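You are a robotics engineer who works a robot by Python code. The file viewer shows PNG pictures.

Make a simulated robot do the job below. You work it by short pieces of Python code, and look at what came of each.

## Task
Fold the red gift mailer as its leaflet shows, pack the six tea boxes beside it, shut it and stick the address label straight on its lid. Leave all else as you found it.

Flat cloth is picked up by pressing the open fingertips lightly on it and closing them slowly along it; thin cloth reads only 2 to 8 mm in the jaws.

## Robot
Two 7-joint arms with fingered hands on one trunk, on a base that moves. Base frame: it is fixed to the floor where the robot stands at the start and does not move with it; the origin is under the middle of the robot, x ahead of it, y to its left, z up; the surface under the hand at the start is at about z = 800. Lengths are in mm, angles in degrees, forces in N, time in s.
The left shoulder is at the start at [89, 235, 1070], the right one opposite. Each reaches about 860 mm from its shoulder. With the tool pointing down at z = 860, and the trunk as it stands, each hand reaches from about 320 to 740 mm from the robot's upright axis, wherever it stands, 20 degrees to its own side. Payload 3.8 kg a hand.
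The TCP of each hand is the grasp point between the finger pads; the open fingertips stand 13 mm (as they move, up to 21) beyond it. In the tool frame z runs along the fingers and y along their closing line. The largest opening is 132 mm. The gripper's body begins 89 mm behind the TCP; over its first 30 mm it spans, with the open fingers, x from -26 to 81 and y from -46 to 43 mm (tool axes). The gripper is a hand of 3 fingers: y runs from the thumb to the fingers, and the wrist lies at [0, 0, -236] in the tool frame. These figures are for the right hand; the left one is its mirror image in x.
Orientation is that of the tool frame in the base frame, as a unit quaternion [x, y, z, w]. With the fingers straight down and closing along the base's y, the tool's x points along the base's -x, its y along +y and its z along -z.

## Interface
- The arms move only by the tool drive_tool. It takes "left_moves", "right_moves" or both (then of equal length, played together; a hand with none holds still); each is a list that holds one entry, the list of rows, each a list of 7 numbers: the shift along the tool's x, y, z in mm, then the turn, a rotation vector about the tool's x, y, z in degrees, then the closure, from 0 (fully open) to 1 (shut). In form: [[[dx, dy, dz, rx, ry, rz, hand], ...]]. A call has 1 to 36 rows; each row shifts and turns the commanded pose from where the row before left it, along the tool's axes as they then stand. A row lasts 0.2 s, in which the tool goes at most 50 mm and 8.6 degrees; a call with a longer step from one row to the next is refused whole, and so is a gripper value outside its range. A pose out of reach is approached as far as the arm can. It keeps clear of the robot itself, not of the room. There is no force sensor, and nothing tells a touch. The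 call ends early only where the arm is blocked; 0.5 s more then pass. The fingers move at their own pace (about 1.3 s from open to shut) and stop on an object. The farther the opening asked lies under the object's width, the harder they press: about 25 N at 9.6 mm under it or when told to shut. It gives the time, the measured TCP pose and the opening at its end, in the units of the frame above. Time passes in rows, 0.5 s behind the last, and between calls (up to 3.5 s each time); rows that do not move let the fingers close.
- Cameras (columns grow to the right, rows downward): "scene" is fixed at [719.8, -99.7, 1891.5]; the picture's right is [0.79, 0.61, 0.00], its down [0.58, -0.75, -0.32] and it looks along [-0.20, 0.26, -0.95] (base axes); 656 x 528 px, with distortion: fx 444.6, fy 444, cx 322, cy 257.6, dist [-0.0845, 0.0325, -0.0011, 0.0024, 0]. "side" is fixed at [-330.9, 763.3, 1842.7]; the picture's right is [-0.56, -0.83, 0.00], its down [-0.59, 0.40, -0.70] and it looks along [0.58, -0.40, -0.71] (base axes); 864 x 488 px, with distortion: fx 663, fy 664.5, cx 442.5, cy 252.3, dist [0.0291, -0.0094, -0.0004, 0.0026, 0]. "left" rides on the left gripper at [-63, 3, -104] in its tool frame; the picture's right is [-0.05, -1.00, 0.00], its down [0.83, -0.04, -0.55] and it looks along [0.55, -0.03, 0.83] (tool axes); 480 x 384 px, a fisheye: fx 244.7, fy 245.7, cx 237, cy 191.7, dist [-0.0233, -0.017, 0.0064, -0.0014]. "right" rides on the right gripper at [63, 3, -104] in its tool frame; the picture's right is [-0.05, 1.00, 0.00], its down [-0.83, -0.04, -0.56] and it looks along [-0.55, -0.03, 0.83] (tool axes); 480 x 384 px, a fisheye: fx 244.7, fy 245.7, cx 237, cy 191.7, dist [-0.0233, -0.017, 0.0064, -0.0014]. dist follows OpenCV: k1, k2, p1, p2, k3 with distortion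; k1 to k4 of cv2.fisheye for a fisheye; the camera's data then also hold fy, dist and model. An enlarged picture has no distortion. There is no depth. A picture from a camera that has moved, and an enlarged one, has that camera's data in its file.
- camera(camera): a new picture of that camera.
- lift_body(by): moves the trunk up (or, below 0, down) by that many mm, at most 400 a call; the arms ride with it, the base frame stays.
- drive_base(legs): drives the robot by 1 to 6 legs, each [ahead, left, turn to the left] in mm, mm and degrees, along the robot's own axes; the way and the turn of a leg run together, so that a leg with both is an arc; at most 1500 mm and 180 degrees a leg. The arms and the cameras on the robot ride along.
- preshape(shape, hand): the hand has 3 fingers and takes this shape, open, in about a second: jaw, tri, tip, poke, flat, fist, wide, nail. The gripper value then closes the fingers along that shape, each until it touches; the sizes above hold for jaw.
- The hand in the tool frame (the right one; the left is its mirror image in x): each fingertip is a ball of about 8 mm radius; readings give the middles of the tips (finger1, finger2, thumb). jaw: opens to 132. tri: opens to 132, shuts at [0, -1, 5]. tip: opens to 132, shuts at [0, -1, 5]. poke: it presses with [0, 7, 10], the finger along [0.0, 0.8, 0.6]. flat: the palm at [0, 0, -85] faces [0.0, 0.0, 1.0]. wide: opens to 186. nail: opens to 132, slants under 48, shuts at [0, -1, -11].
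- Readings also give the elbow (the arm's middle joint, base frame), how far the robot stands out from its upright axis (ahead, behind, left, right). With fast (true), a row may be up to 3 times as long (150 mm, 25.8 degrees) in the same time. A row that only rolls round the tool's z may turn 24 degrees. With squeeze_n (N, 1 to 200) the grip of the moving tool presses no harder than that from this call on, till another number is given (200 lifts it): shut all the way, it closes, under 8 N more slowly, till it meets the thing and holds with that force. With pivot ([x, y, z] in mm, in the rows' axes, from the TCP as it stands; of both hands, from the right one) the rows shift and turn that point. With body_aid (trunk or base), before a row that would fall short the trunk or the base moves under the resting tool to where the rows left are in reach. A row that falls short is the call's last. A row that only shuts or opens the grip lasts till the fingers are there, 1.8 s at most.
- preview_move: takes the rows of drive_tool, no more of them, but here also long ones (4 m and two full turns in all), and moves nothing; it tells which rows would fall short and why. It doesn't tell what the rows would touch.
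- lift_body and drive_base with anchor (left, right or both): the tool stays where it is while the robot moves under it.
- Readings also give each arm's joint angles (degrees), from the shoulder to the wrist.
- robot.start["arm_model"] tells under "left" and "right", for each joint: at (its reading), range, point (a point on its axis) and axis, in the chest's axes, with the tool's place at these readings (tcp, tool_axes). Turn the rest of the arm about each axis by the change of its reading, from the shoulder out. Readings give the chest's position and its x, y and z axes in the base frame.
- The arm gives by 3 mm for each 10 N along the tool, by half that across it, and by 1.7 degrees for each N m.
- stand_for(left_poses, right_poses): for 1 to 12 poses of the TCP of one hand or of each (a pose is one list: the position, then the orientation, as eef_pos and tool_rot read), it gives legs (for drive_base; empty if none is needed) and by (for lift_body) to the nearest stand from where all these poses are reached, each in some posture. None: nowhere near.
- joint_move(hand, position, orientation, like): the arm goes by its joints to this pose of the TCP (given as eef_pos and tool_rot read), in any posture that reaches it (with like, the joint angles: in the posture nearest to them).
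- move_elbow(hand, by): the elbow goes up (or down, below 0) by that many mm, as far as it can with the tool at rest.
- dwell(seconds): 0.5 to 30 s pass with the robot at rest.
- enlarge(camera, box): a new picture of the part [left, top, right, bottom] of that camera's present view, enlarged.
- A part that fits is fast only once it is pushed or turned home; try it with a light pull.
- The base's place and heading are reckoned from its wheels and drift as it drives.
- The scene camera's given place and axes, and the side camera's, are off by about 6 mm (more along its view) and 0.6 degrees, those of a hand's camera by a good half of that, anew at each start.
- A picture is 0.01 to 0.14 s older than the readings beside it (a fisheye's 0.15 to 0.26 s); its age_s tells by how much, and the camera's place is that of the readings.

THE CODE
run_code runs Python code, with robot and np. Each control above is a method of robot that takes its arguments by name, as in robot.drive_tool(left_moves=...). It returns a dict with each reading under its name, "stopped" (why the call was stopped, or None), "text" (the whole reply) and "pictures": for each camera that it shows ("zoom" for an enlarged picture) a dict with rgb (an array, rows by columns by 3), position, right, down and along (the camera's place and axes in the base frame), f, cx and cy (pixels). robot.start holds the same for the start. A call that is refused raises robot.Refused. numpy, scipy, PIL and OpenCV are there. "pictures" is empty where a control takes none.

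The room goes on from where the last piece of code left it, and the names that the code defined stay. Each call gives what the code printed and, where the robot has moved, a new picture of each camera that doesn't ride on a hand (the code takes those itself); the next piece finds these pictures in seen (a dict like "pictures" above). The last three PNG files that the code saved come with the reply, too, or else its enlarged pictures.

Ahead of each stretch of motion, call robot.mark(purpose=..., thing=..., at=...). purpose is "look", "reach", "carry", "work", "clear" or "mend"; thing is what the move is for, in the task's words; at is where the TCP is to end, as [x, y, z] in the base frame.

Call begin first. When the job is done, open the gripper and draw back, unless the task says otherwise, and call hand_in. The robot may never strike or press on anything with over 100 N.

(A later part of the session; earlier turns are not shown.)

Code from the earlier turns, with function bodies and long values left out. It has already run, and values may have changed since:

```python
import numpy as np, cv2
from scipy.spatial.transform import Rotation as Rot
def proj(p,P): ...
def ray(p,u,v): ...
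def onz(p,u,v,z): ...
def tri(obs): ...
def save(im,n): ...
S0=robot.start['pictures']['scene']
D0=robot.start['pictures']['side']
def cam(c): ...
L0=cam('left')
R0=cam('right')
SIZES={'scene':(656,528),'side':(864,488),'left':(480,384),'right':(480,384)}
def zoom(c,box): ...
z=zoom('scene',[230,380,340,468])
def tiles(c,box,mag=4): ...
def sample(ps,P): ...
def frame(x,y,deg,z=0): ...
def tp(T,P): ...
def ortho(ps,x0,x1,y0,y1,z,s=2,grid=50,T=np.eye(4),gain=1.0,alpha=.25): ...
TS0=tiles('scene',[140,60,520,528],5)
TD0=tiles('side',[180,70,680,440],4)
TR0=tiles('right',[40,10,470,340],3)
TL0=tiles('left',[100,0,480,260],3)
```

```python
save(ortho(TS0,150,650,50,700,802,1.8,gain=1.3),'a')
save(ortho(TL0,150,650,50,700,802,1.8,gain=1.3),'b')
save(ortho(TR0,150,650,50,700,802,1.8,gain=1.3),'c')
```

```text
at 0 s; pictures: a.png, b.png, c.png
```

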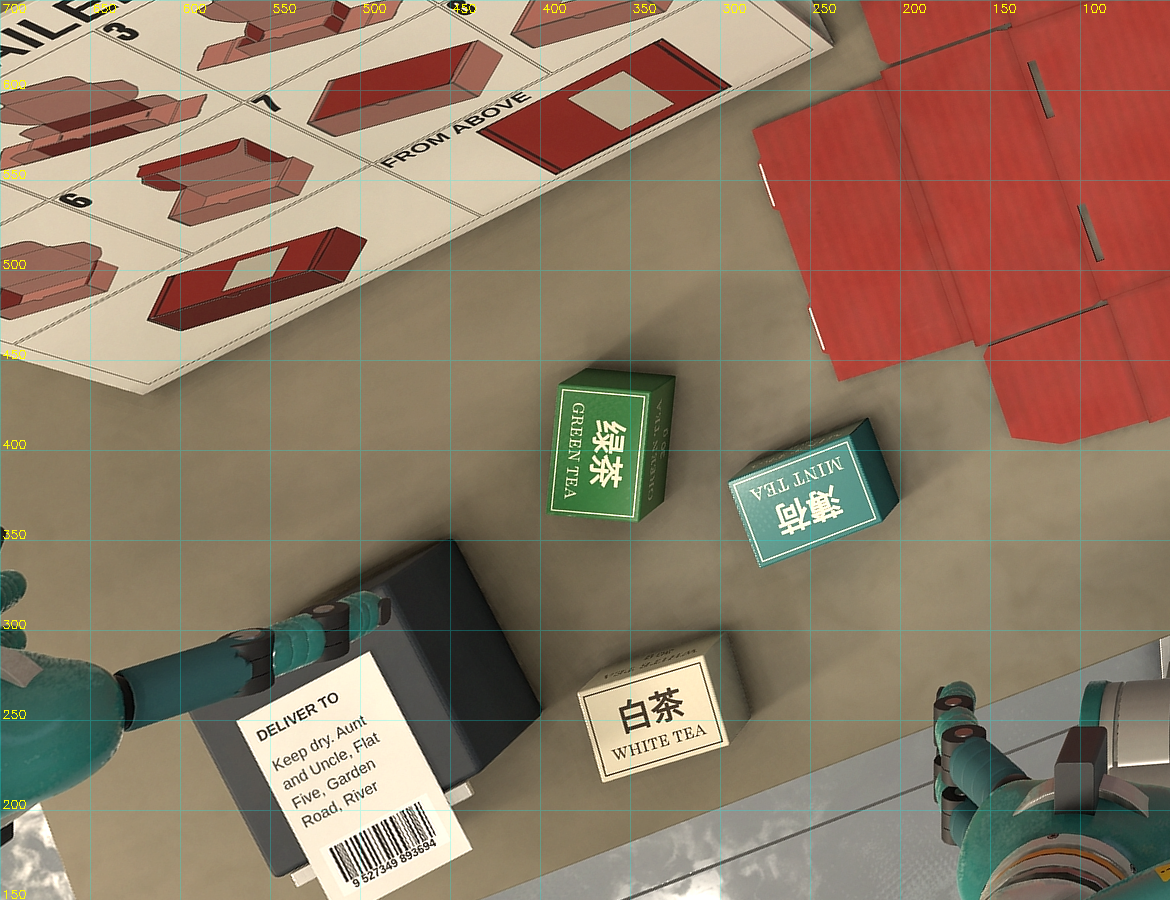

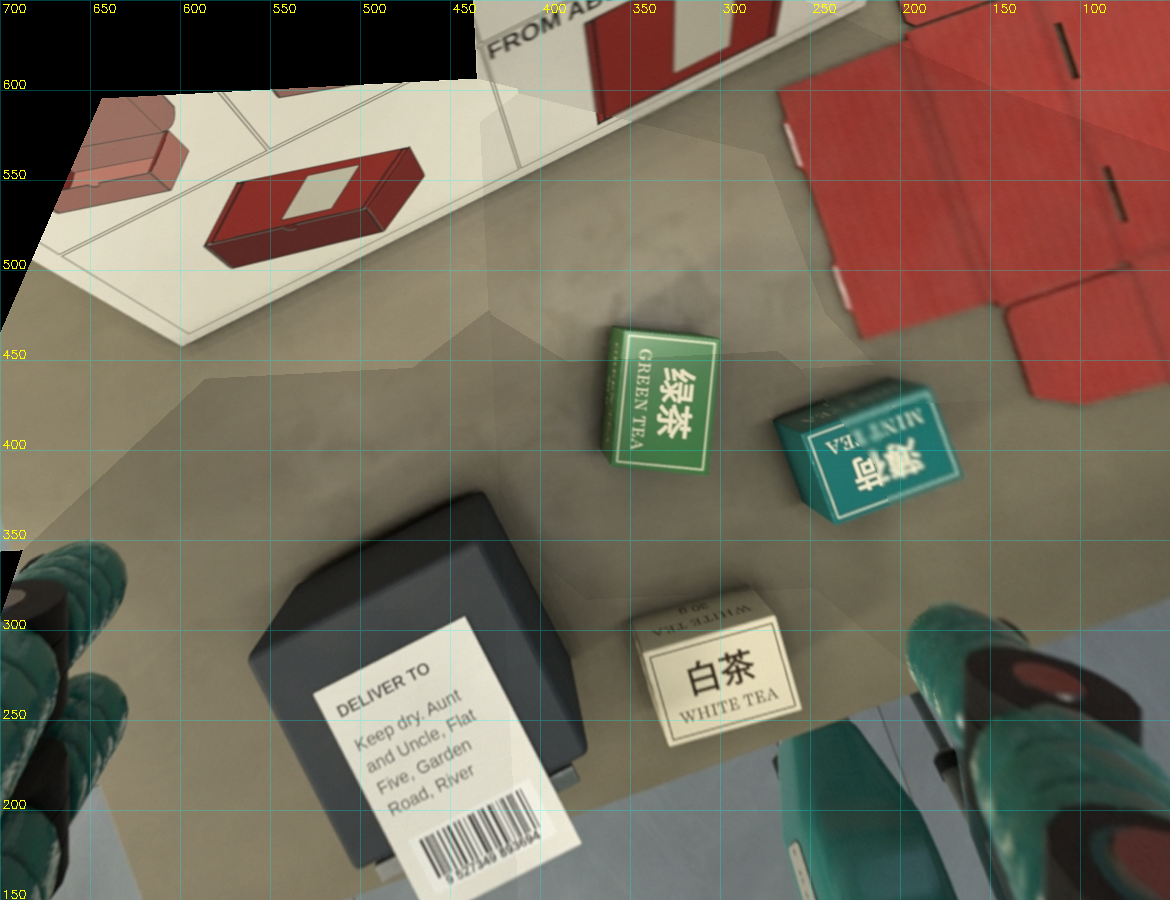

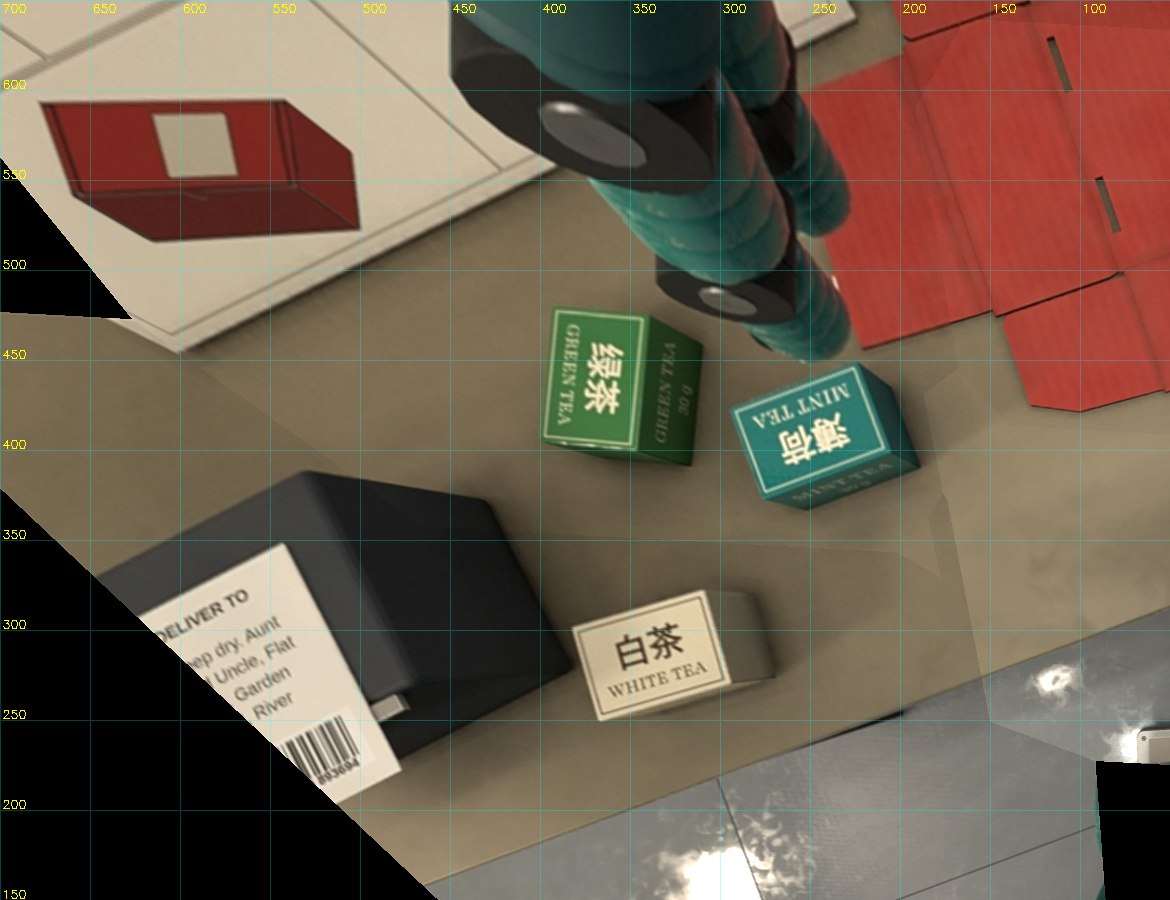

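```python
from scipy.optimize import least_squares
def oA(c,r): return np.array([1020-(r+.5)/1.8,330-(c+.5)/1.8,802])
def oB(c,r): return np.array([650-(r+.5)/1.8,700-(c+.5)/1.8,802])
NOM={'S':S0,'D':D0,'R':R0,'L':L0}
pts=[]
def add(flat,known=None,**k): pts.append((flat,known,k))
A=oA;B=oB
add(1,S=A(896,942),R=A(904,918),D=A(928,921))
add(1,S=A(484,1088),R=A(500,1057),D=A(513,1063))
add(1,S=A(346,1103),R=A(365,1071),D=A(376,1077),L=B(1031,394))
add(1,S=A(173,1047),R=A(196,1014),D=A(206,1019),L=B(862,339))
add(1,S=A(86,796),D=A(120,771),L=B(779,90))
add(1,S=A(1024,469),R=A(1031,456),D=A(1062,449))
add(1,S=A(1110,717),D=A(1145,699))
add(1,S=A(736,180),R=A(748,171),D=A(772,158))
add(1,S=A(612,168),R=A(625,158),D=A(646,146))
add(1,S=A(133,388),R=A(159,372))
add(1,S=A(853,412),R=A(863,401),D=A(890,391))
add(1,S=A(186,644),R=A(210,622))
add(1,S=A(1012,868),D=A(1046,849))
add(1,S=A(375,755),R=A(393,730),D=A(408,730),L=B(1067,50))
add(1,S=A(425,898),R=A(442,870),D=A(456,873),L=B(1116,194))
add(1,S=A(775,615),R=A(785,596),D=A(808,593))
add(1,S=A(825,758),R=A(833,736))
add(0,S=B(237,720),L=B(313,694))
add(0,S=B(371,652),L=B(465,617),R=B(284,543))
add(0,S=B(471,848),L=B(581,843),R=B(401,770))
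add(0,S=B(578,692),L=B(644,652),R=B(572,628))
add(0,S=B(704,654),L=B(776,615),R=B(705,590))
add(0,S=B(728,744),L=B(801,709),R=B(731,682))
add(0,S=B(603,781),L=B(669,746),R=B(599,720))
add(0,S=B(645,397),L=B(713,342),R=B(644,319))
add(0,S=B(635,516),L=B(703,470),R=B(633,446))
add(0,S=B(143,393),L=B(182,346),R=B(178,351))
add(0,S=A(836,221),D=A(921,140),R=A(872,115))
add(0,S=A(921,201),D=A(1010,118),R=A(963,95))
st=robot.start
def pose(r,h):
    T=np.eye(4);T[:3,:3]=Rot.from_quat(r[h+'_tool_rot']).as_matrix();T[:3,3]=r[h+'_eef_pos'];return T
def tips(r,h): return tp(pose(r,h),r[h+'_fingertips'])
tr=tips(st,'right');tl=tips(st,'left');print(tr,tl)
add(0,known=tr[0],D=A(789,815));add(0,known=tr[1],D=A(789,762));add(0,known=tr[2],D=A(1146,790))
add(0,known=tl[2],D=A(220,640),S=B(372,610))
names='SDRL'
def axes(p): return np.array([p['right'],p['down'],p['along']]).T
def res(v,out=False):
    r=[];cams={}
    for i,n in enumerate(names):
        dp=v[6*i:6*i+3];dr=v[6*i+3:6*i+6]
        hand=n in 'RL'
        r+=list(dp/(np.array([3.5,3.5,6])*(.6 if hand else 1)));r+=list(dr/(.25 if hand else .4))
        Rn=axes(NOM[n]); cams[n]=(NOM[n]['position']+Rn@dp,Rn@Rot.from_rotvec(dr,degrees=True).as_matrix())
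    z0=v[24];X=v[25:].reshape(-1,3)
    for (flat,known,k),x in zip(pts,X):
        if flat: r.append((x[2]-z0)/.6)
        if known is not None: r+=list((x-known)/1.5)
        for n,P in k.items():
            d=axes(NOM[n]).T@(P-NOM[n]['position']); d/=np.linalg.norm(d)
            e=cams[n][1].T@(x-cams[n][0]); L=np.linalg.norm(e)
            r+=list((e/L-d)*L/.6)
    return np.array(r)
v0=np.concatenate([np.zeros(24),[802]]+[known if known is not None else list(k.values())[0] for f,known,k in pts])
sol=least_squares(res,v0,loss='soft_l1');v=sol.x
np.set_printoptions(precision=1,suppress=True,linewidth=150)
print(np.array2string(v[:24].reshape(4,6),precision=2),v[24],np.sqrt(np.mean(sol.fun**2)),np.abs(sol.fun).max())
print(v[25:].reshape(-1,3))
cov=np.linalg.inv(sol.jac.T@sol.jac);print(np.sqrt(np.diag(cov))[24:31])
```

```text
[[ 360.54782265  100.42265218 1048.9       ]
 [ 384.64797445  100.47445203 1048.8       ]
 [ 370.84960175  -48.6982496  1049.4       ]] [[ 439.1  495.1 1056.8]
 [ 415.3  495.3 1057.1]
 [ 427.4  346.9 1057.2]]
[[10.63 -0.73 -1.76 -1.03 -0.09  0.36]
 [ 1.41 -2.77  1.87 -0.   -0.37  0.08]
 [-0.36  3.39 -6.28 -0.21 -0.23  0.06]
 [-0.56  1.25 -2.48 -0.3  -0.16  0.  ]] 804.4293045941708 0.45320761764937456 3.036352867624644
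[[ 513.4 -177.9  804.4]
 [ 434.9   50.6  804.3]
 [ 427.5  126.7  804. ]
 [ 459.3  221.5  804.4]
 [ 597.6  268.6  804.4]
 [ 775.5 -251.2  804.5]
 [ 637.3 -297.9  804.2]
 [ 937.4  -91.4  804.5]
 [ 944.4  -22.   804.5]
 [ 822.9  242.2  804.4]
 [ 807.6 -156.2  804.4]
 [ 681.2  213.6  804.3]
 [ 553.8 -242.9  804.4]
 [ 619.3  109.8  804.9]
 [ 540.    82.6  804.8]
 [ 695.5 -111.5  804.5]
 [ 616.  -138.7  804.5]
 [ 306.9  507.7  876.8]
 [ 341.5  439.5  877.8]
 [ 240.3  388.3  877.4]
 [ 303.2  350.9  837.6]
 [ 322.2  284.1  837.2]
 [ 274.7  271.3  837.3]
 [ 255.7  338.   837.2]
 [ 460.4  315.5  837. ]
 [ 395.9  320.9  836.9]
 [ 456.8  598.8  808.1]
 [ 908.7 -145.   836.8]
 [ 919.1 -191.5  837.4]
 [ 360.7  101.1 1048.5]
 [ 383.9  100.7 1048. ]
 [ 370.7  -48.7 1049.2]
 [ 427.3  345.7 1056.5]]
[1.9 1.8 1.8 1.9 1.4 1.2 1.9]
at 0 s; pictures: none, as the robot has not moved
```

```python
CORR={c:(v[6*i:6*i+3].copy(),v[6*i+3:6*i+6].copy()) for i,c in enumerate(['scene','side','right','left'])}
def fix(p,c):
    if p.get('fixed'): return p
    dp,dr=CORR[c];Rn=axes(p);R2=Rn@Rot.from_rotvec(dr,degrees=True).as_matrix()
    q=dict(p);q['position']=p['position']+Rn@dp;q['right'],q['down'],q['along']=R2.T;q['fixed']=True;q['raw']=p;q['cam']=c;return q
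z=TR0[0];print(z['along'],R0['along'], z['cx'],z['cy'],z['f'])
TS=[fix(p,'scene') for p in TS0];TD=[fix(p,'side') for p in TD0];TR=[fix(p,'right') for p in TR0];TL=[fix(p,'left') for p in TL0]
X=v[25:].reshape(-1,3)
c=X[13:17].mean(0); d=(X[13]+X[14]-X[15]-X[16]); ang=np.degrees(np.arctan2(d[1],d[0]))-90
print(c,ang)
TB=frame(c[0],c[1],ang)
save(ortho(TS,-200,400,-320,320,804.4,2,grid=20,T=TB,gain=1.4,alpha=.15),'a')
save(ortho(TS,-400,480,-600,750,804.4,1,grid=50,T=TB,gain=1.3,alpha=.15),'b')
```

```text
[ 0.6 -0.  -0.8] [ 0.6 -0.  -0.8] 517.3 517.3 241.3
[617.7 -14.5 804.7] 18.978874296555148
at 0 s; pictures: a.png, b.png
```

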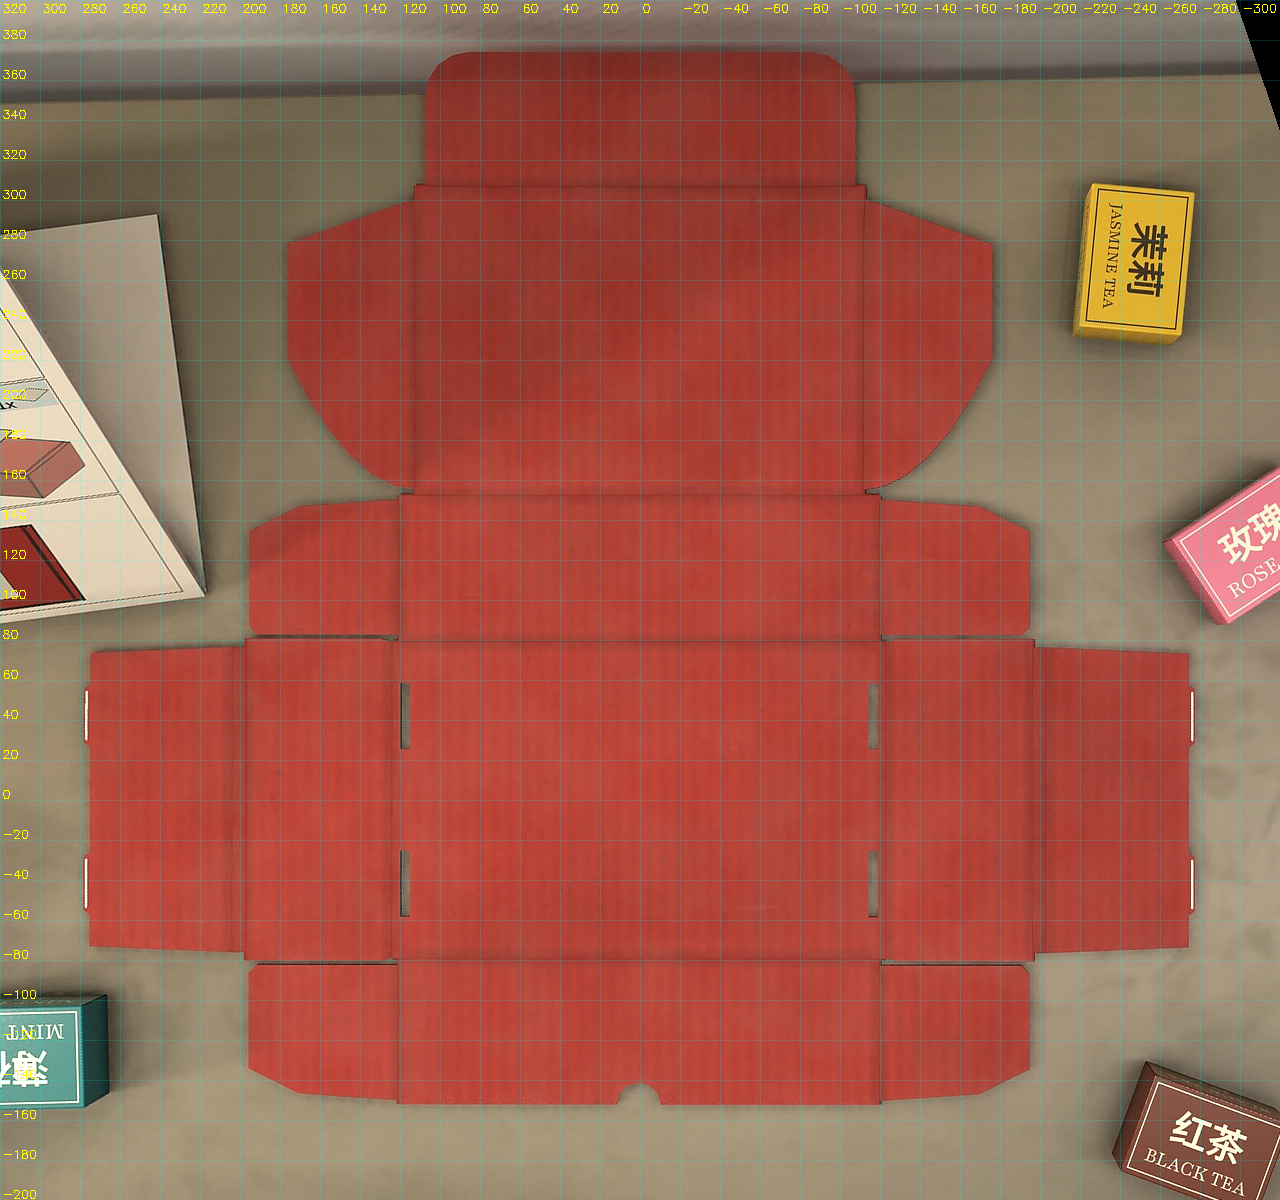

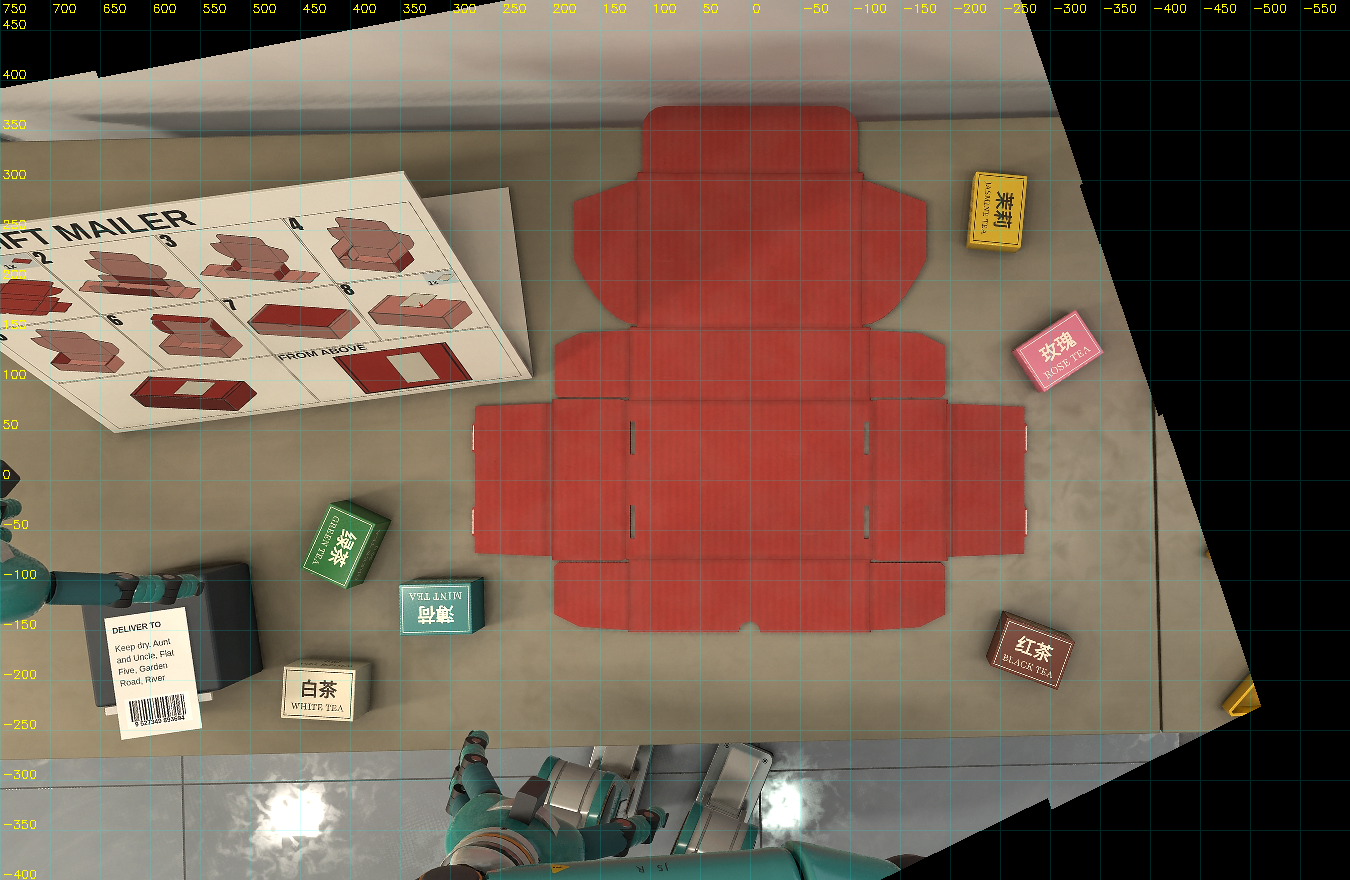

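```python
def zat(c,P,w,ref=None):
    ref=ref or {'scene':S0,'side':D0}.get(c) or cam(c)
    uv=proj(fix(ref,c),P);W,H=SIZES[c];h=w*H/W
    x0=np.clip(uv[0]-w/2,0,W-w);y0=np.clip(uv[1]-h/2,0,H-h)
    return fix(zoom(c,[x0,y0,x0+w,y0+h]),c)
save(zat('side',[372,60,1100],200)['rgb'],'a')
save(zat('scene',[427,400,1110],110)['rgb'],'b')
save(zat('side',tp(TB,[-60,230,804]),144)['rgb'],'c')
```

```text
at 0 s; pictures: a.png, b.png, c.png
```

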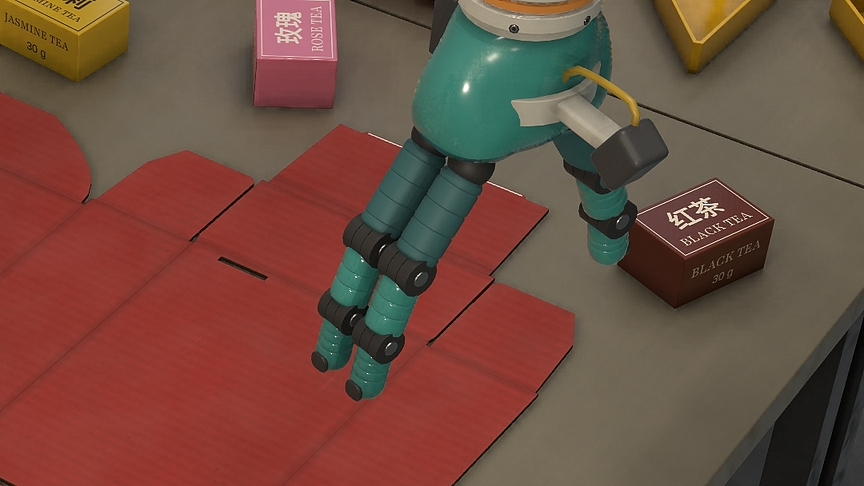

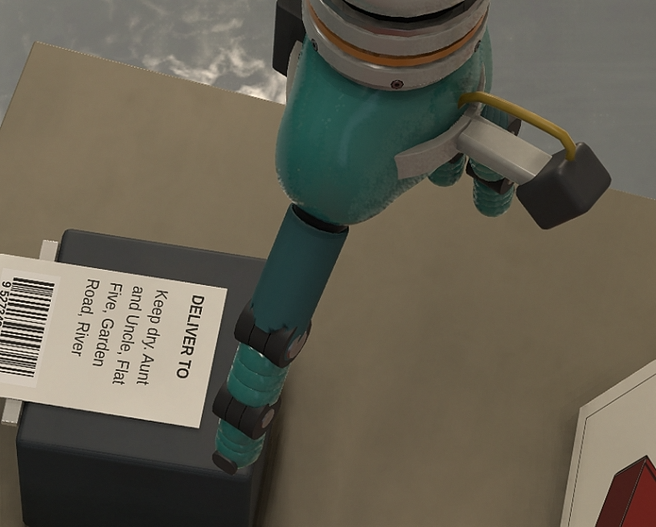

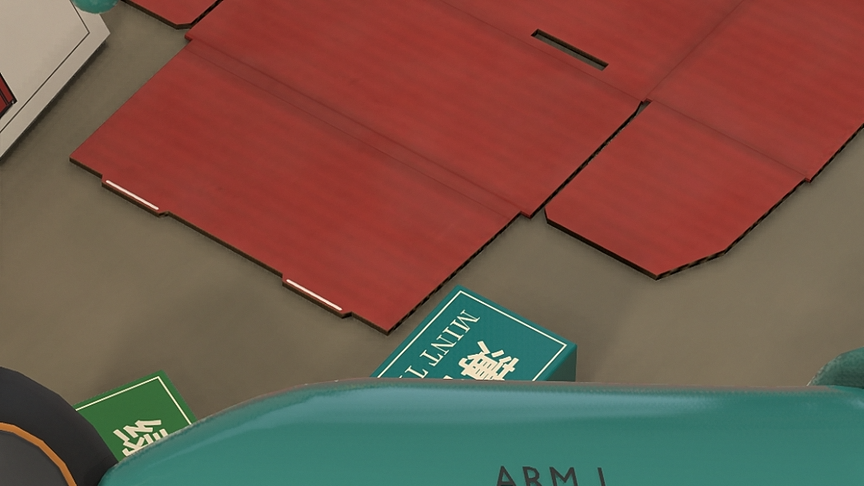

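```python
def toolview(ps,T,x,y0,y1,z0,z1,s=8):
    ys=y0+(np.arange(int((y1-y0)*s))+.5)/s; zs=z0+(np.arange(int((z1-z0)*s))+.5)/s
    Z,Y=np.meshgrid(zs,ys,indexing='ij')
    im=sample(ps,tp(T,np.stack([np.full_like(Z,x),Y,Z],-1)))
    return im
TRr=pose(st,'right')
a=zat('right',tr[2]+[0,0,10],70);b=zat('right',tr[0]+[0,0,10],70)
save(np.hstack([a['rgb'],b['rgb']]),'a')
c=zat('side',tr[0]+[0,0,10],144)['rgb']; save(cv2.resize(c[100:400,280:580],None,fx=3,fy=3,interpolation=cv2.INTER_CUBIC),'b')
save(zat('side',[300,440,860],144)['rgb'],'c')
```

```text
at 0 s; pictures: a.png, b.png, c.png
```

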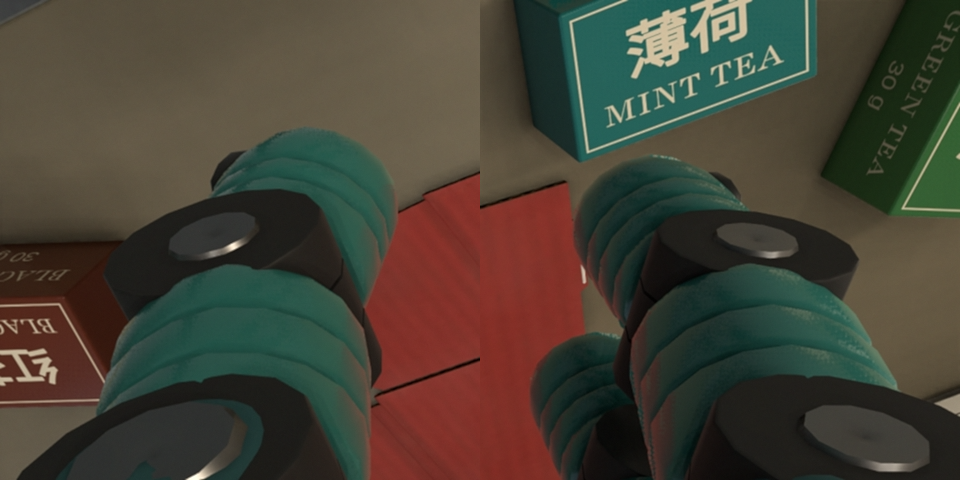

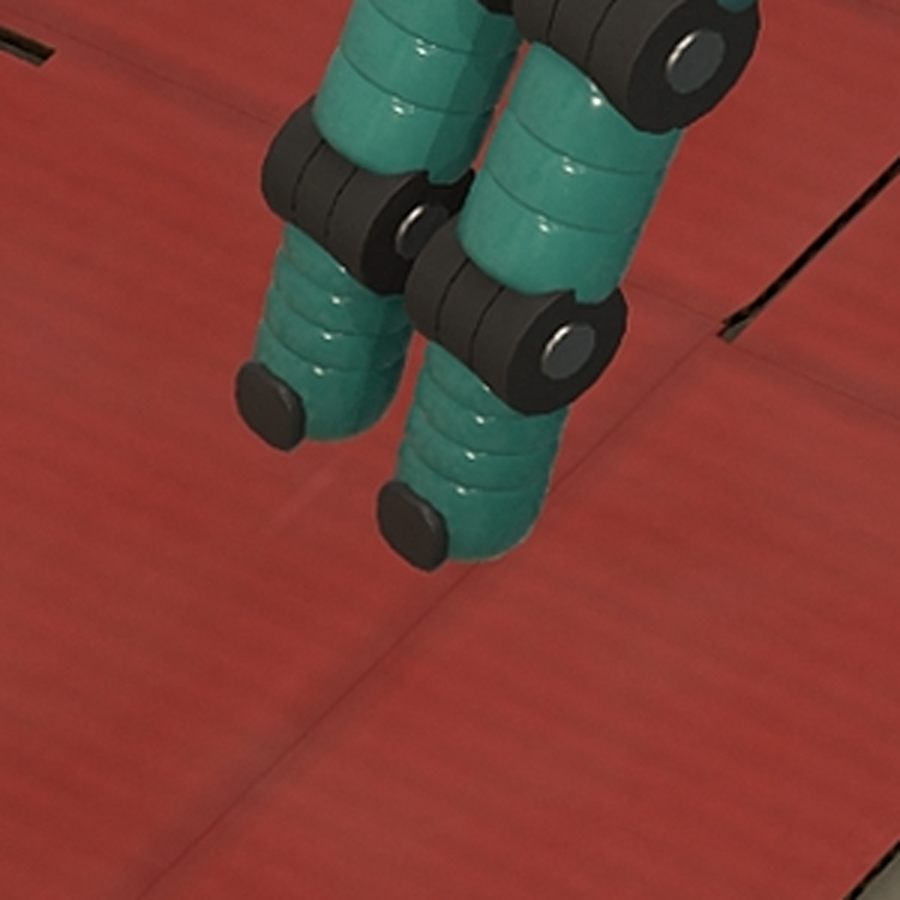

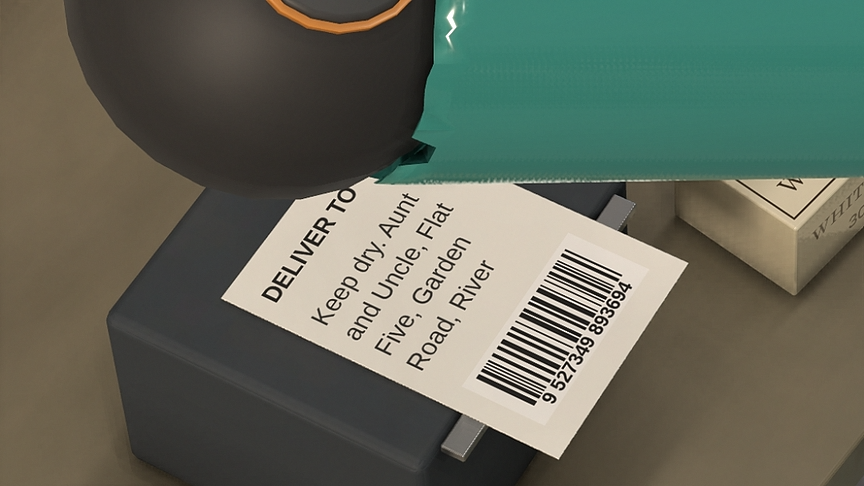

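```python
AM=robot.start['arm_model']
def chestT(r):
    T=np.eye(4);T[:3,:3]=np.array(r['chest axes']).T;T[:3,3]=r['chest position'];return T
def fk(h,q,C,full=False):
    m=AM[h];T=np.eye(4);P=[]
    for i in range(7):
        a=np.array(m['axis'][i]);a=a/np.linalg.norm(a);p=np.array(m['point'][i])
        P.append(tp(C@T,p))
        R=cv2.Rodrigues(a*np.radians(q[i]-m['at'][i]))[0];E=np.eye(4);E[:3,:3]=R;E[:3,3]=p-R@p;T=T@E
    G=np.eye(4);U,_,Vt=np.linalg.svd(np.array(m['tool_axes']).T);G[:3,:3]=U@Vt;G[:3,3]=m['tcp']
    return (C@T@G,np.array(P)) if full else C@T@G
for h in ['left','right']:
    T,P=fk(h,st[h+'_joint angles'],chestT(st),True);print(T,P)
save(zoom('scene',[0,0,330,400])['rgb'],'a')
save(zoom('side',[420,150,864,488])['rgb'],'b')
save(ortho(TL0[:0]+[fix(L0,'left'),fix(R0,'right')],-300,600,-500,500,0,1),'c')
```

```text
[[  -1.    -0.     0.   425.7]
 [  -0.     1.    -0.   422.3]
 [  -0.    -0.    -1.  1062.4]
 [   0.     0.     0.     1. ]] [[  60.6  174.2 1057.7]
 [  89.4  235.6 1070.3]
 [ 110.1  327.1 1093.8]
 [ 182.7  531.5 1162.7]
 [ 267.4  514.4 1212.6]
 [ 425.6  422.3 1298.9]
 [ 425.7  422.3 1243.8]]
[[  -1.     0.     0.   371.5]
 [   0.     1.     0.    26.8]
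 [  -0.     0.    -1.  1054.4]
 [   0.     0.     0.     1. ]] [[  60.6 -173.6 1057.7]
 [  89.6 -232.9 1077.9]
 [ 183.4 -243.3 1098.7]
 [ 402.4 -241.1 1160.7]
 [ 411.6 -154.1 1208.4]
 [ 371.3   26.4 1290.7]
 [ 371.3   26.4 1235.7]]
at 0 s; pictures: a.png, b.png, c.png
```

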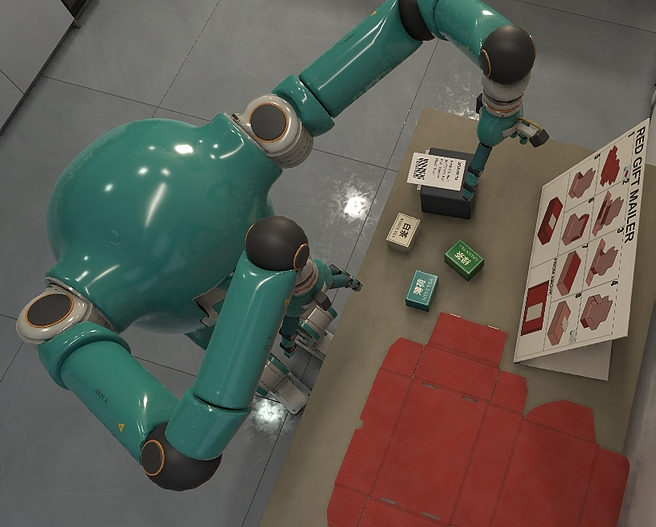

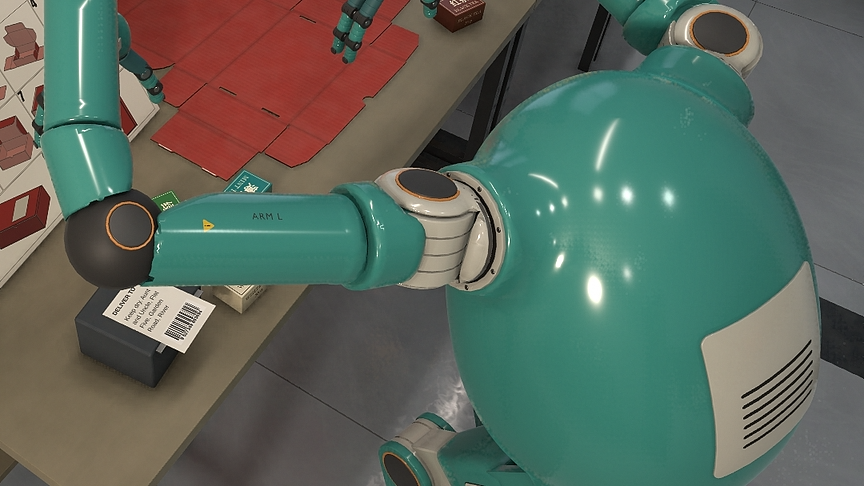

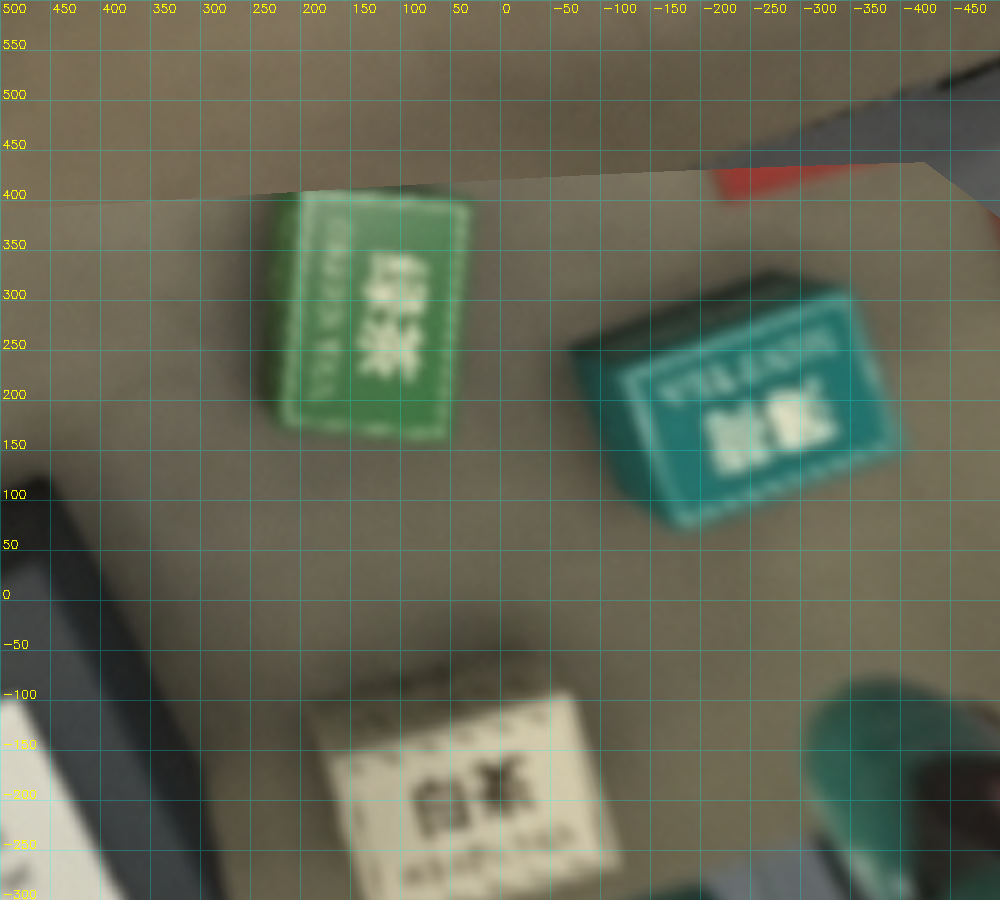

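```python
Sf=fix(S0,'scene');Df=fix(D0,'side');TBi=np.linalg.inv(TB)
X1,e=tri([(Sf,479,84),(Df,187,232)]);print('leaf TL',tp(TBi,X1),e)
X2,e=tri([(Sf,397,133),(Df,281,358)]);print('leaf BL',tp(TBi,X2),e)
print('leaf TR',tp(TBi,onz(Sf,465,254,X1[2])),'BR',tp(TBi,onz(Sf,374,276,X2[2])))
print('label',tp(TBi,X[17:20]))
save(ortho(TS,-300,380,-400,-180,837.2,2,grid=20,T=TB,gain=1.3,alpha=.15),'a')
save(ortho(TS,-300,50,220,620,837.2,2,grid=20,T=TB,gain=1.3,alpha=.15),'b')
save(zoom('scene',[380,0,656,220])['rgb'],'c')
```

```text
leaf TL [ 197.1  652.1 1066.1] [np.float64(0.5922013645243673), np.float64(0.5922013645240344)]
leaf BL [ 46.6 638.5 813.9] [np.float64(0.9624121762205595), np.float64(0.9624121762206006)]
leaf TR [ 255.3  239.  1066.1] BR [103.4 214.7 813.9]
label [[-124.1  594.8  876.8]
 [-113.6  519.1  877.8]
 [-225.9  503.6  877.4]]
at 0 s; pictures: a.png, b.png, c.png
```

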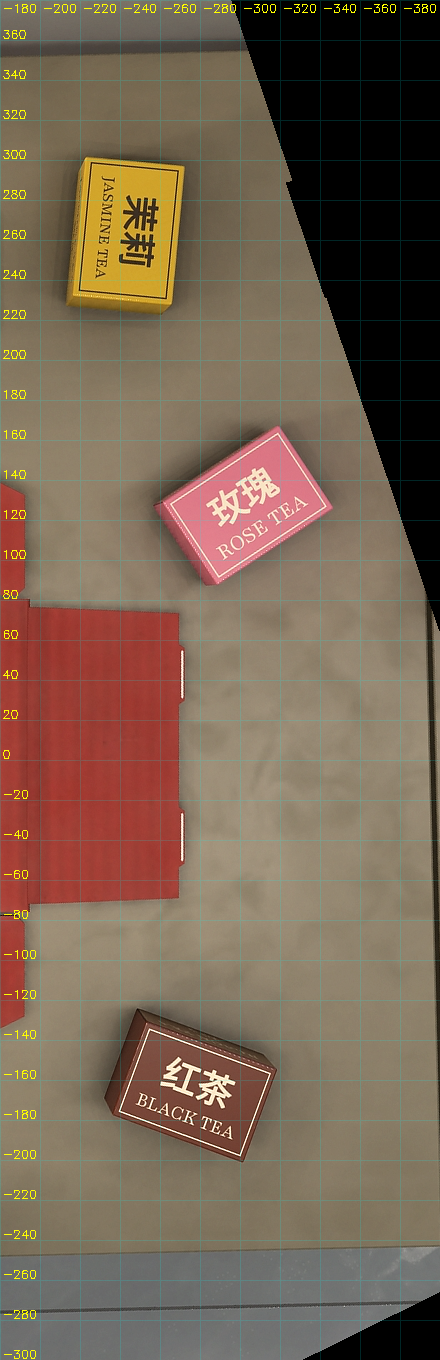

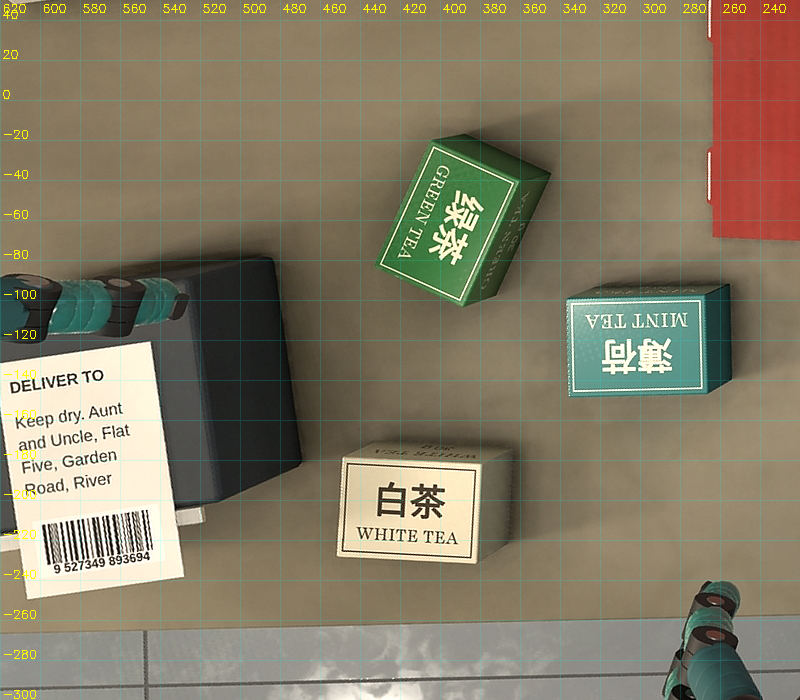

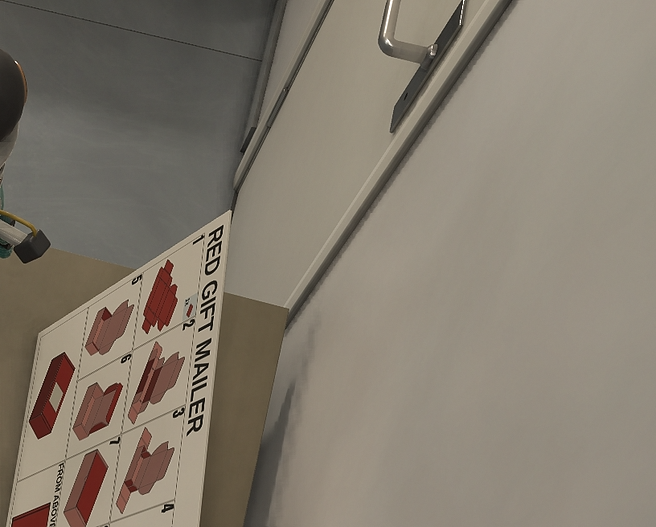

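```python
def onplane(p,u,v,T,ax,val):
    d=ray(p,u,v);Ti=np.linalg.inv(T);o=tp(Ti,p['position']);d=Ti[:3,:3]@d
    return o+d*(val-o[ax])/d[ax]
za=zat('side',[372,60,1100],200)
for n,(u,w,x) in dict(f1dip=(392,346,22),f1pip=(421,279,23),thdip=(622,222,10),f1base=(474,168,12),f1nail=(353,391,12),f1tip=(369,381,12),camlo=(630,160,70)).items(): print(n,onplane(za,u,w,TRr,0,x))
Rf=fix(R0,'right')
for n,(u,w,x) in dict(f1dip=(385,158.5,22),f1pip=(400,197,23),thdip=(98,190,10),thpip=(93,229,11)).items(): print(n,onplane(Rf,u,w,TRr,0,x))
zb=zat('scene',[427,400,1110],110);TLl=pose(st,'left')
for n,(u,w,x) in dict(thdip=(268,417,-10),thpip=(296,346,-11),thbase=(320,215,0),nail=(225,463,0)).items(): print(n,onplane(zb,u,w,TLl,0,x))
im=toolview(TD,TRr,12,-120,120,-260,30,4);save(im,'a')
im=toolview(TS,TLl,0,-120,120,-260,30,4);save(im,'b')
```

```text
f1dip [ 22.   70.9 -22.5]
f1pip [ 23.   60.2 -53.8]
thdip [ 10.  -70.9 -19.2]
f1base [ 12.   27.5 -89.6]
f1nail [12.  80.7  4.4]
f1tip [12.  72.1  3. ]
camlo [  70.     1.  -117.3]
f1dip [ 22.   65.9 -23.9]
f1pip [ 23.   54.6 -54. ]
thdip [ 10.  -70.3 -20. ]
thpip [ 11.  -56.5 -49.9]
thdip [-10.  -70.3 -21.5]
thpip [-11.  -57.  -50.8]
thbase [  0.  -31.5 -87.9]
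nail [  0.  -82.    3.9]
at 0 s; pictures: a.png, b.png
```

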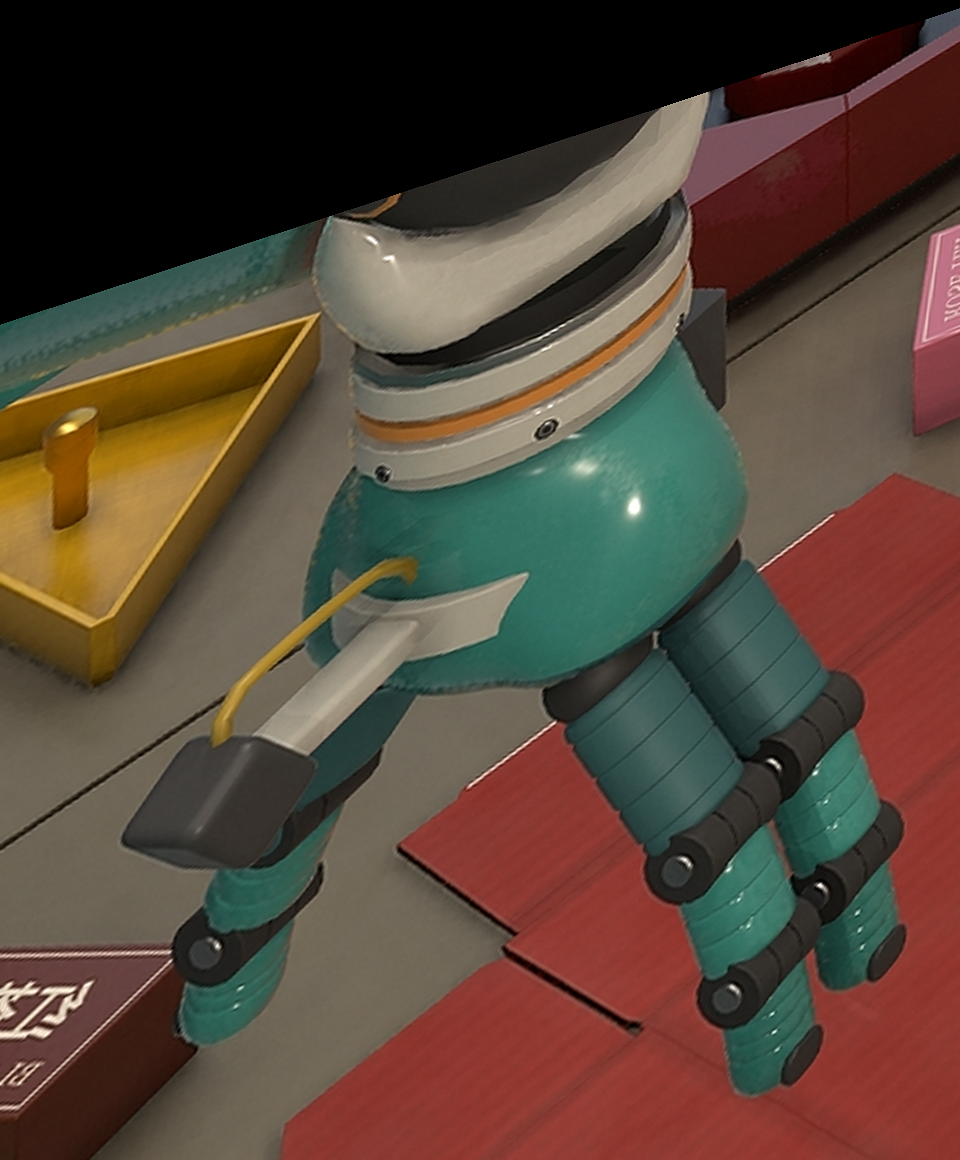

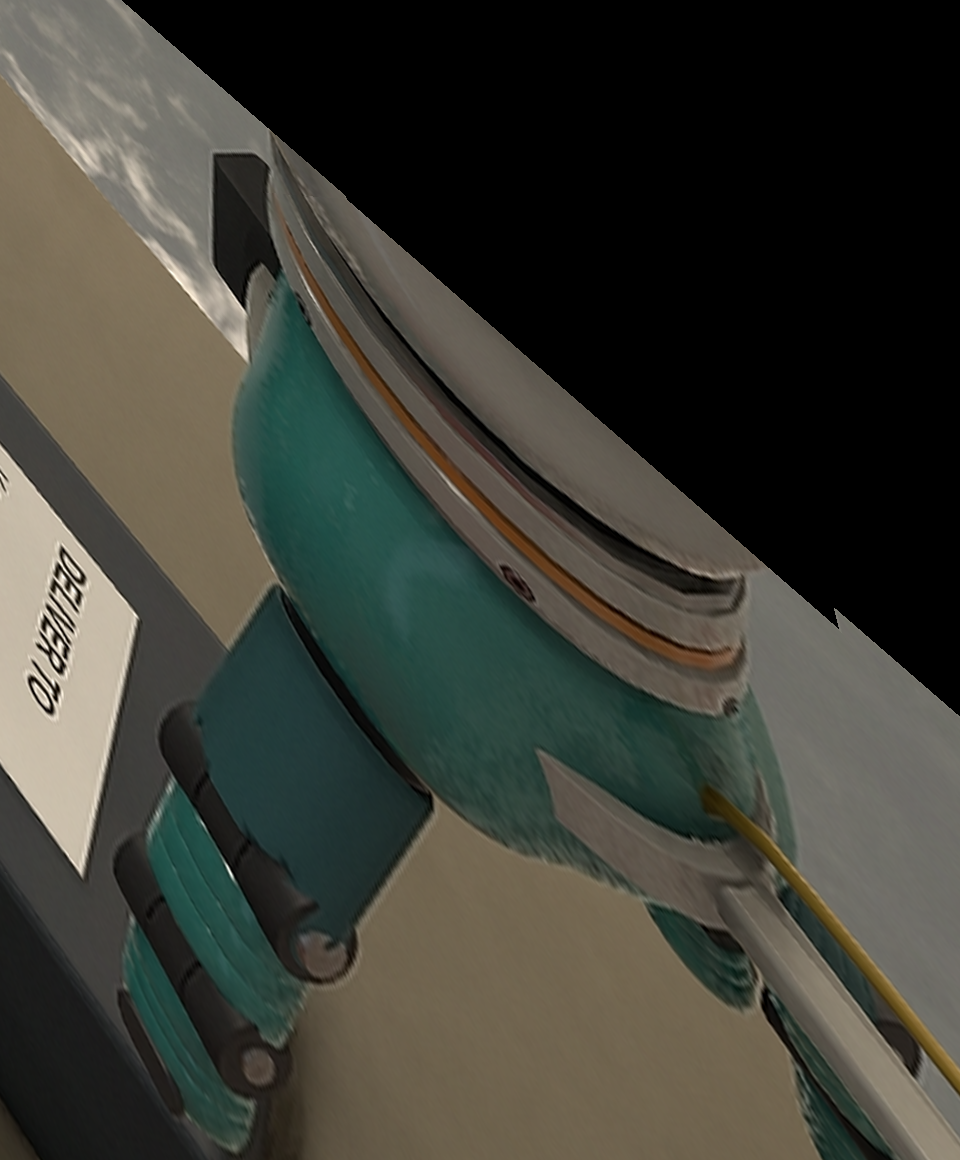

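```python
def triO(**k):
    A_=np.zeros((3,3));b=np.zeros(3)
    for n,P in k.items():
        c={'S':'scene','D':'side','R':'right','L':'left'}[n];N=NOM[n];F=fix(N,c)
        d=axes(F)@axes(N).T@(P-N['position']);d/=np.linalg.norm(d);M=np.eye(3)-np.outer(d,d);A_+=M;b+=M@F['position']
    return np.linalg.solve(A_,b)
print(triO(S=oB(675,376),R=oB(702,345)),triO(S=oB(899,501),R=oB(920,467)),triO(S=oB(750,718),R=oB(776,677)),triO(S=oA(1107,916),D=oA(1139,900)))
def vplane(ps,T,p0,p1,z0,z1,s=12):
    p0=np.array(p0,float);p1=np.array(p1,float);L=np.linalg.norm(p1-p0);t=(np.arange(int(L*s))+.5)/s/L;zs=z1-(np.arange(int((z1-z0)*s))+.5)/s
    Z,Tt=np.meshgrid(zs,t,indexing='ij');P=np.concatenate([p0+Tt[...,None]*(p1-p0),Z[...,None]],-1)
    return sample(ps,tp(T,P))
zc=zat('side',tp(TB,[-60,230,804]),144)
zl=zat('left',tp(TB,[0,275,804]),80)
zr=zat('right',tp(TB,[150,130,804]),80)
a=vplane(zc,TB,[40,275],[-80,275],790,815,10);b=vplane(zc,TB,[-50,195.5],[-170,195.5],790,815,10);c=vplane(zl,TB,[40,275],[-80,275],790,815,10)
save(np.clip(np.vstack([a,b,c])*1.6,0,255).astype(np.uint8),'a')
save(np.hstack([zl['rgb'],zr['rgb']]),'b')
```

```text
[462.1 312.3 802.8] [392.5 189.1 803.9] [274.2 271.  803.2] [ 526.5 -295.8  802.8]
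at 0 s; pictures: a.png, b.png
```

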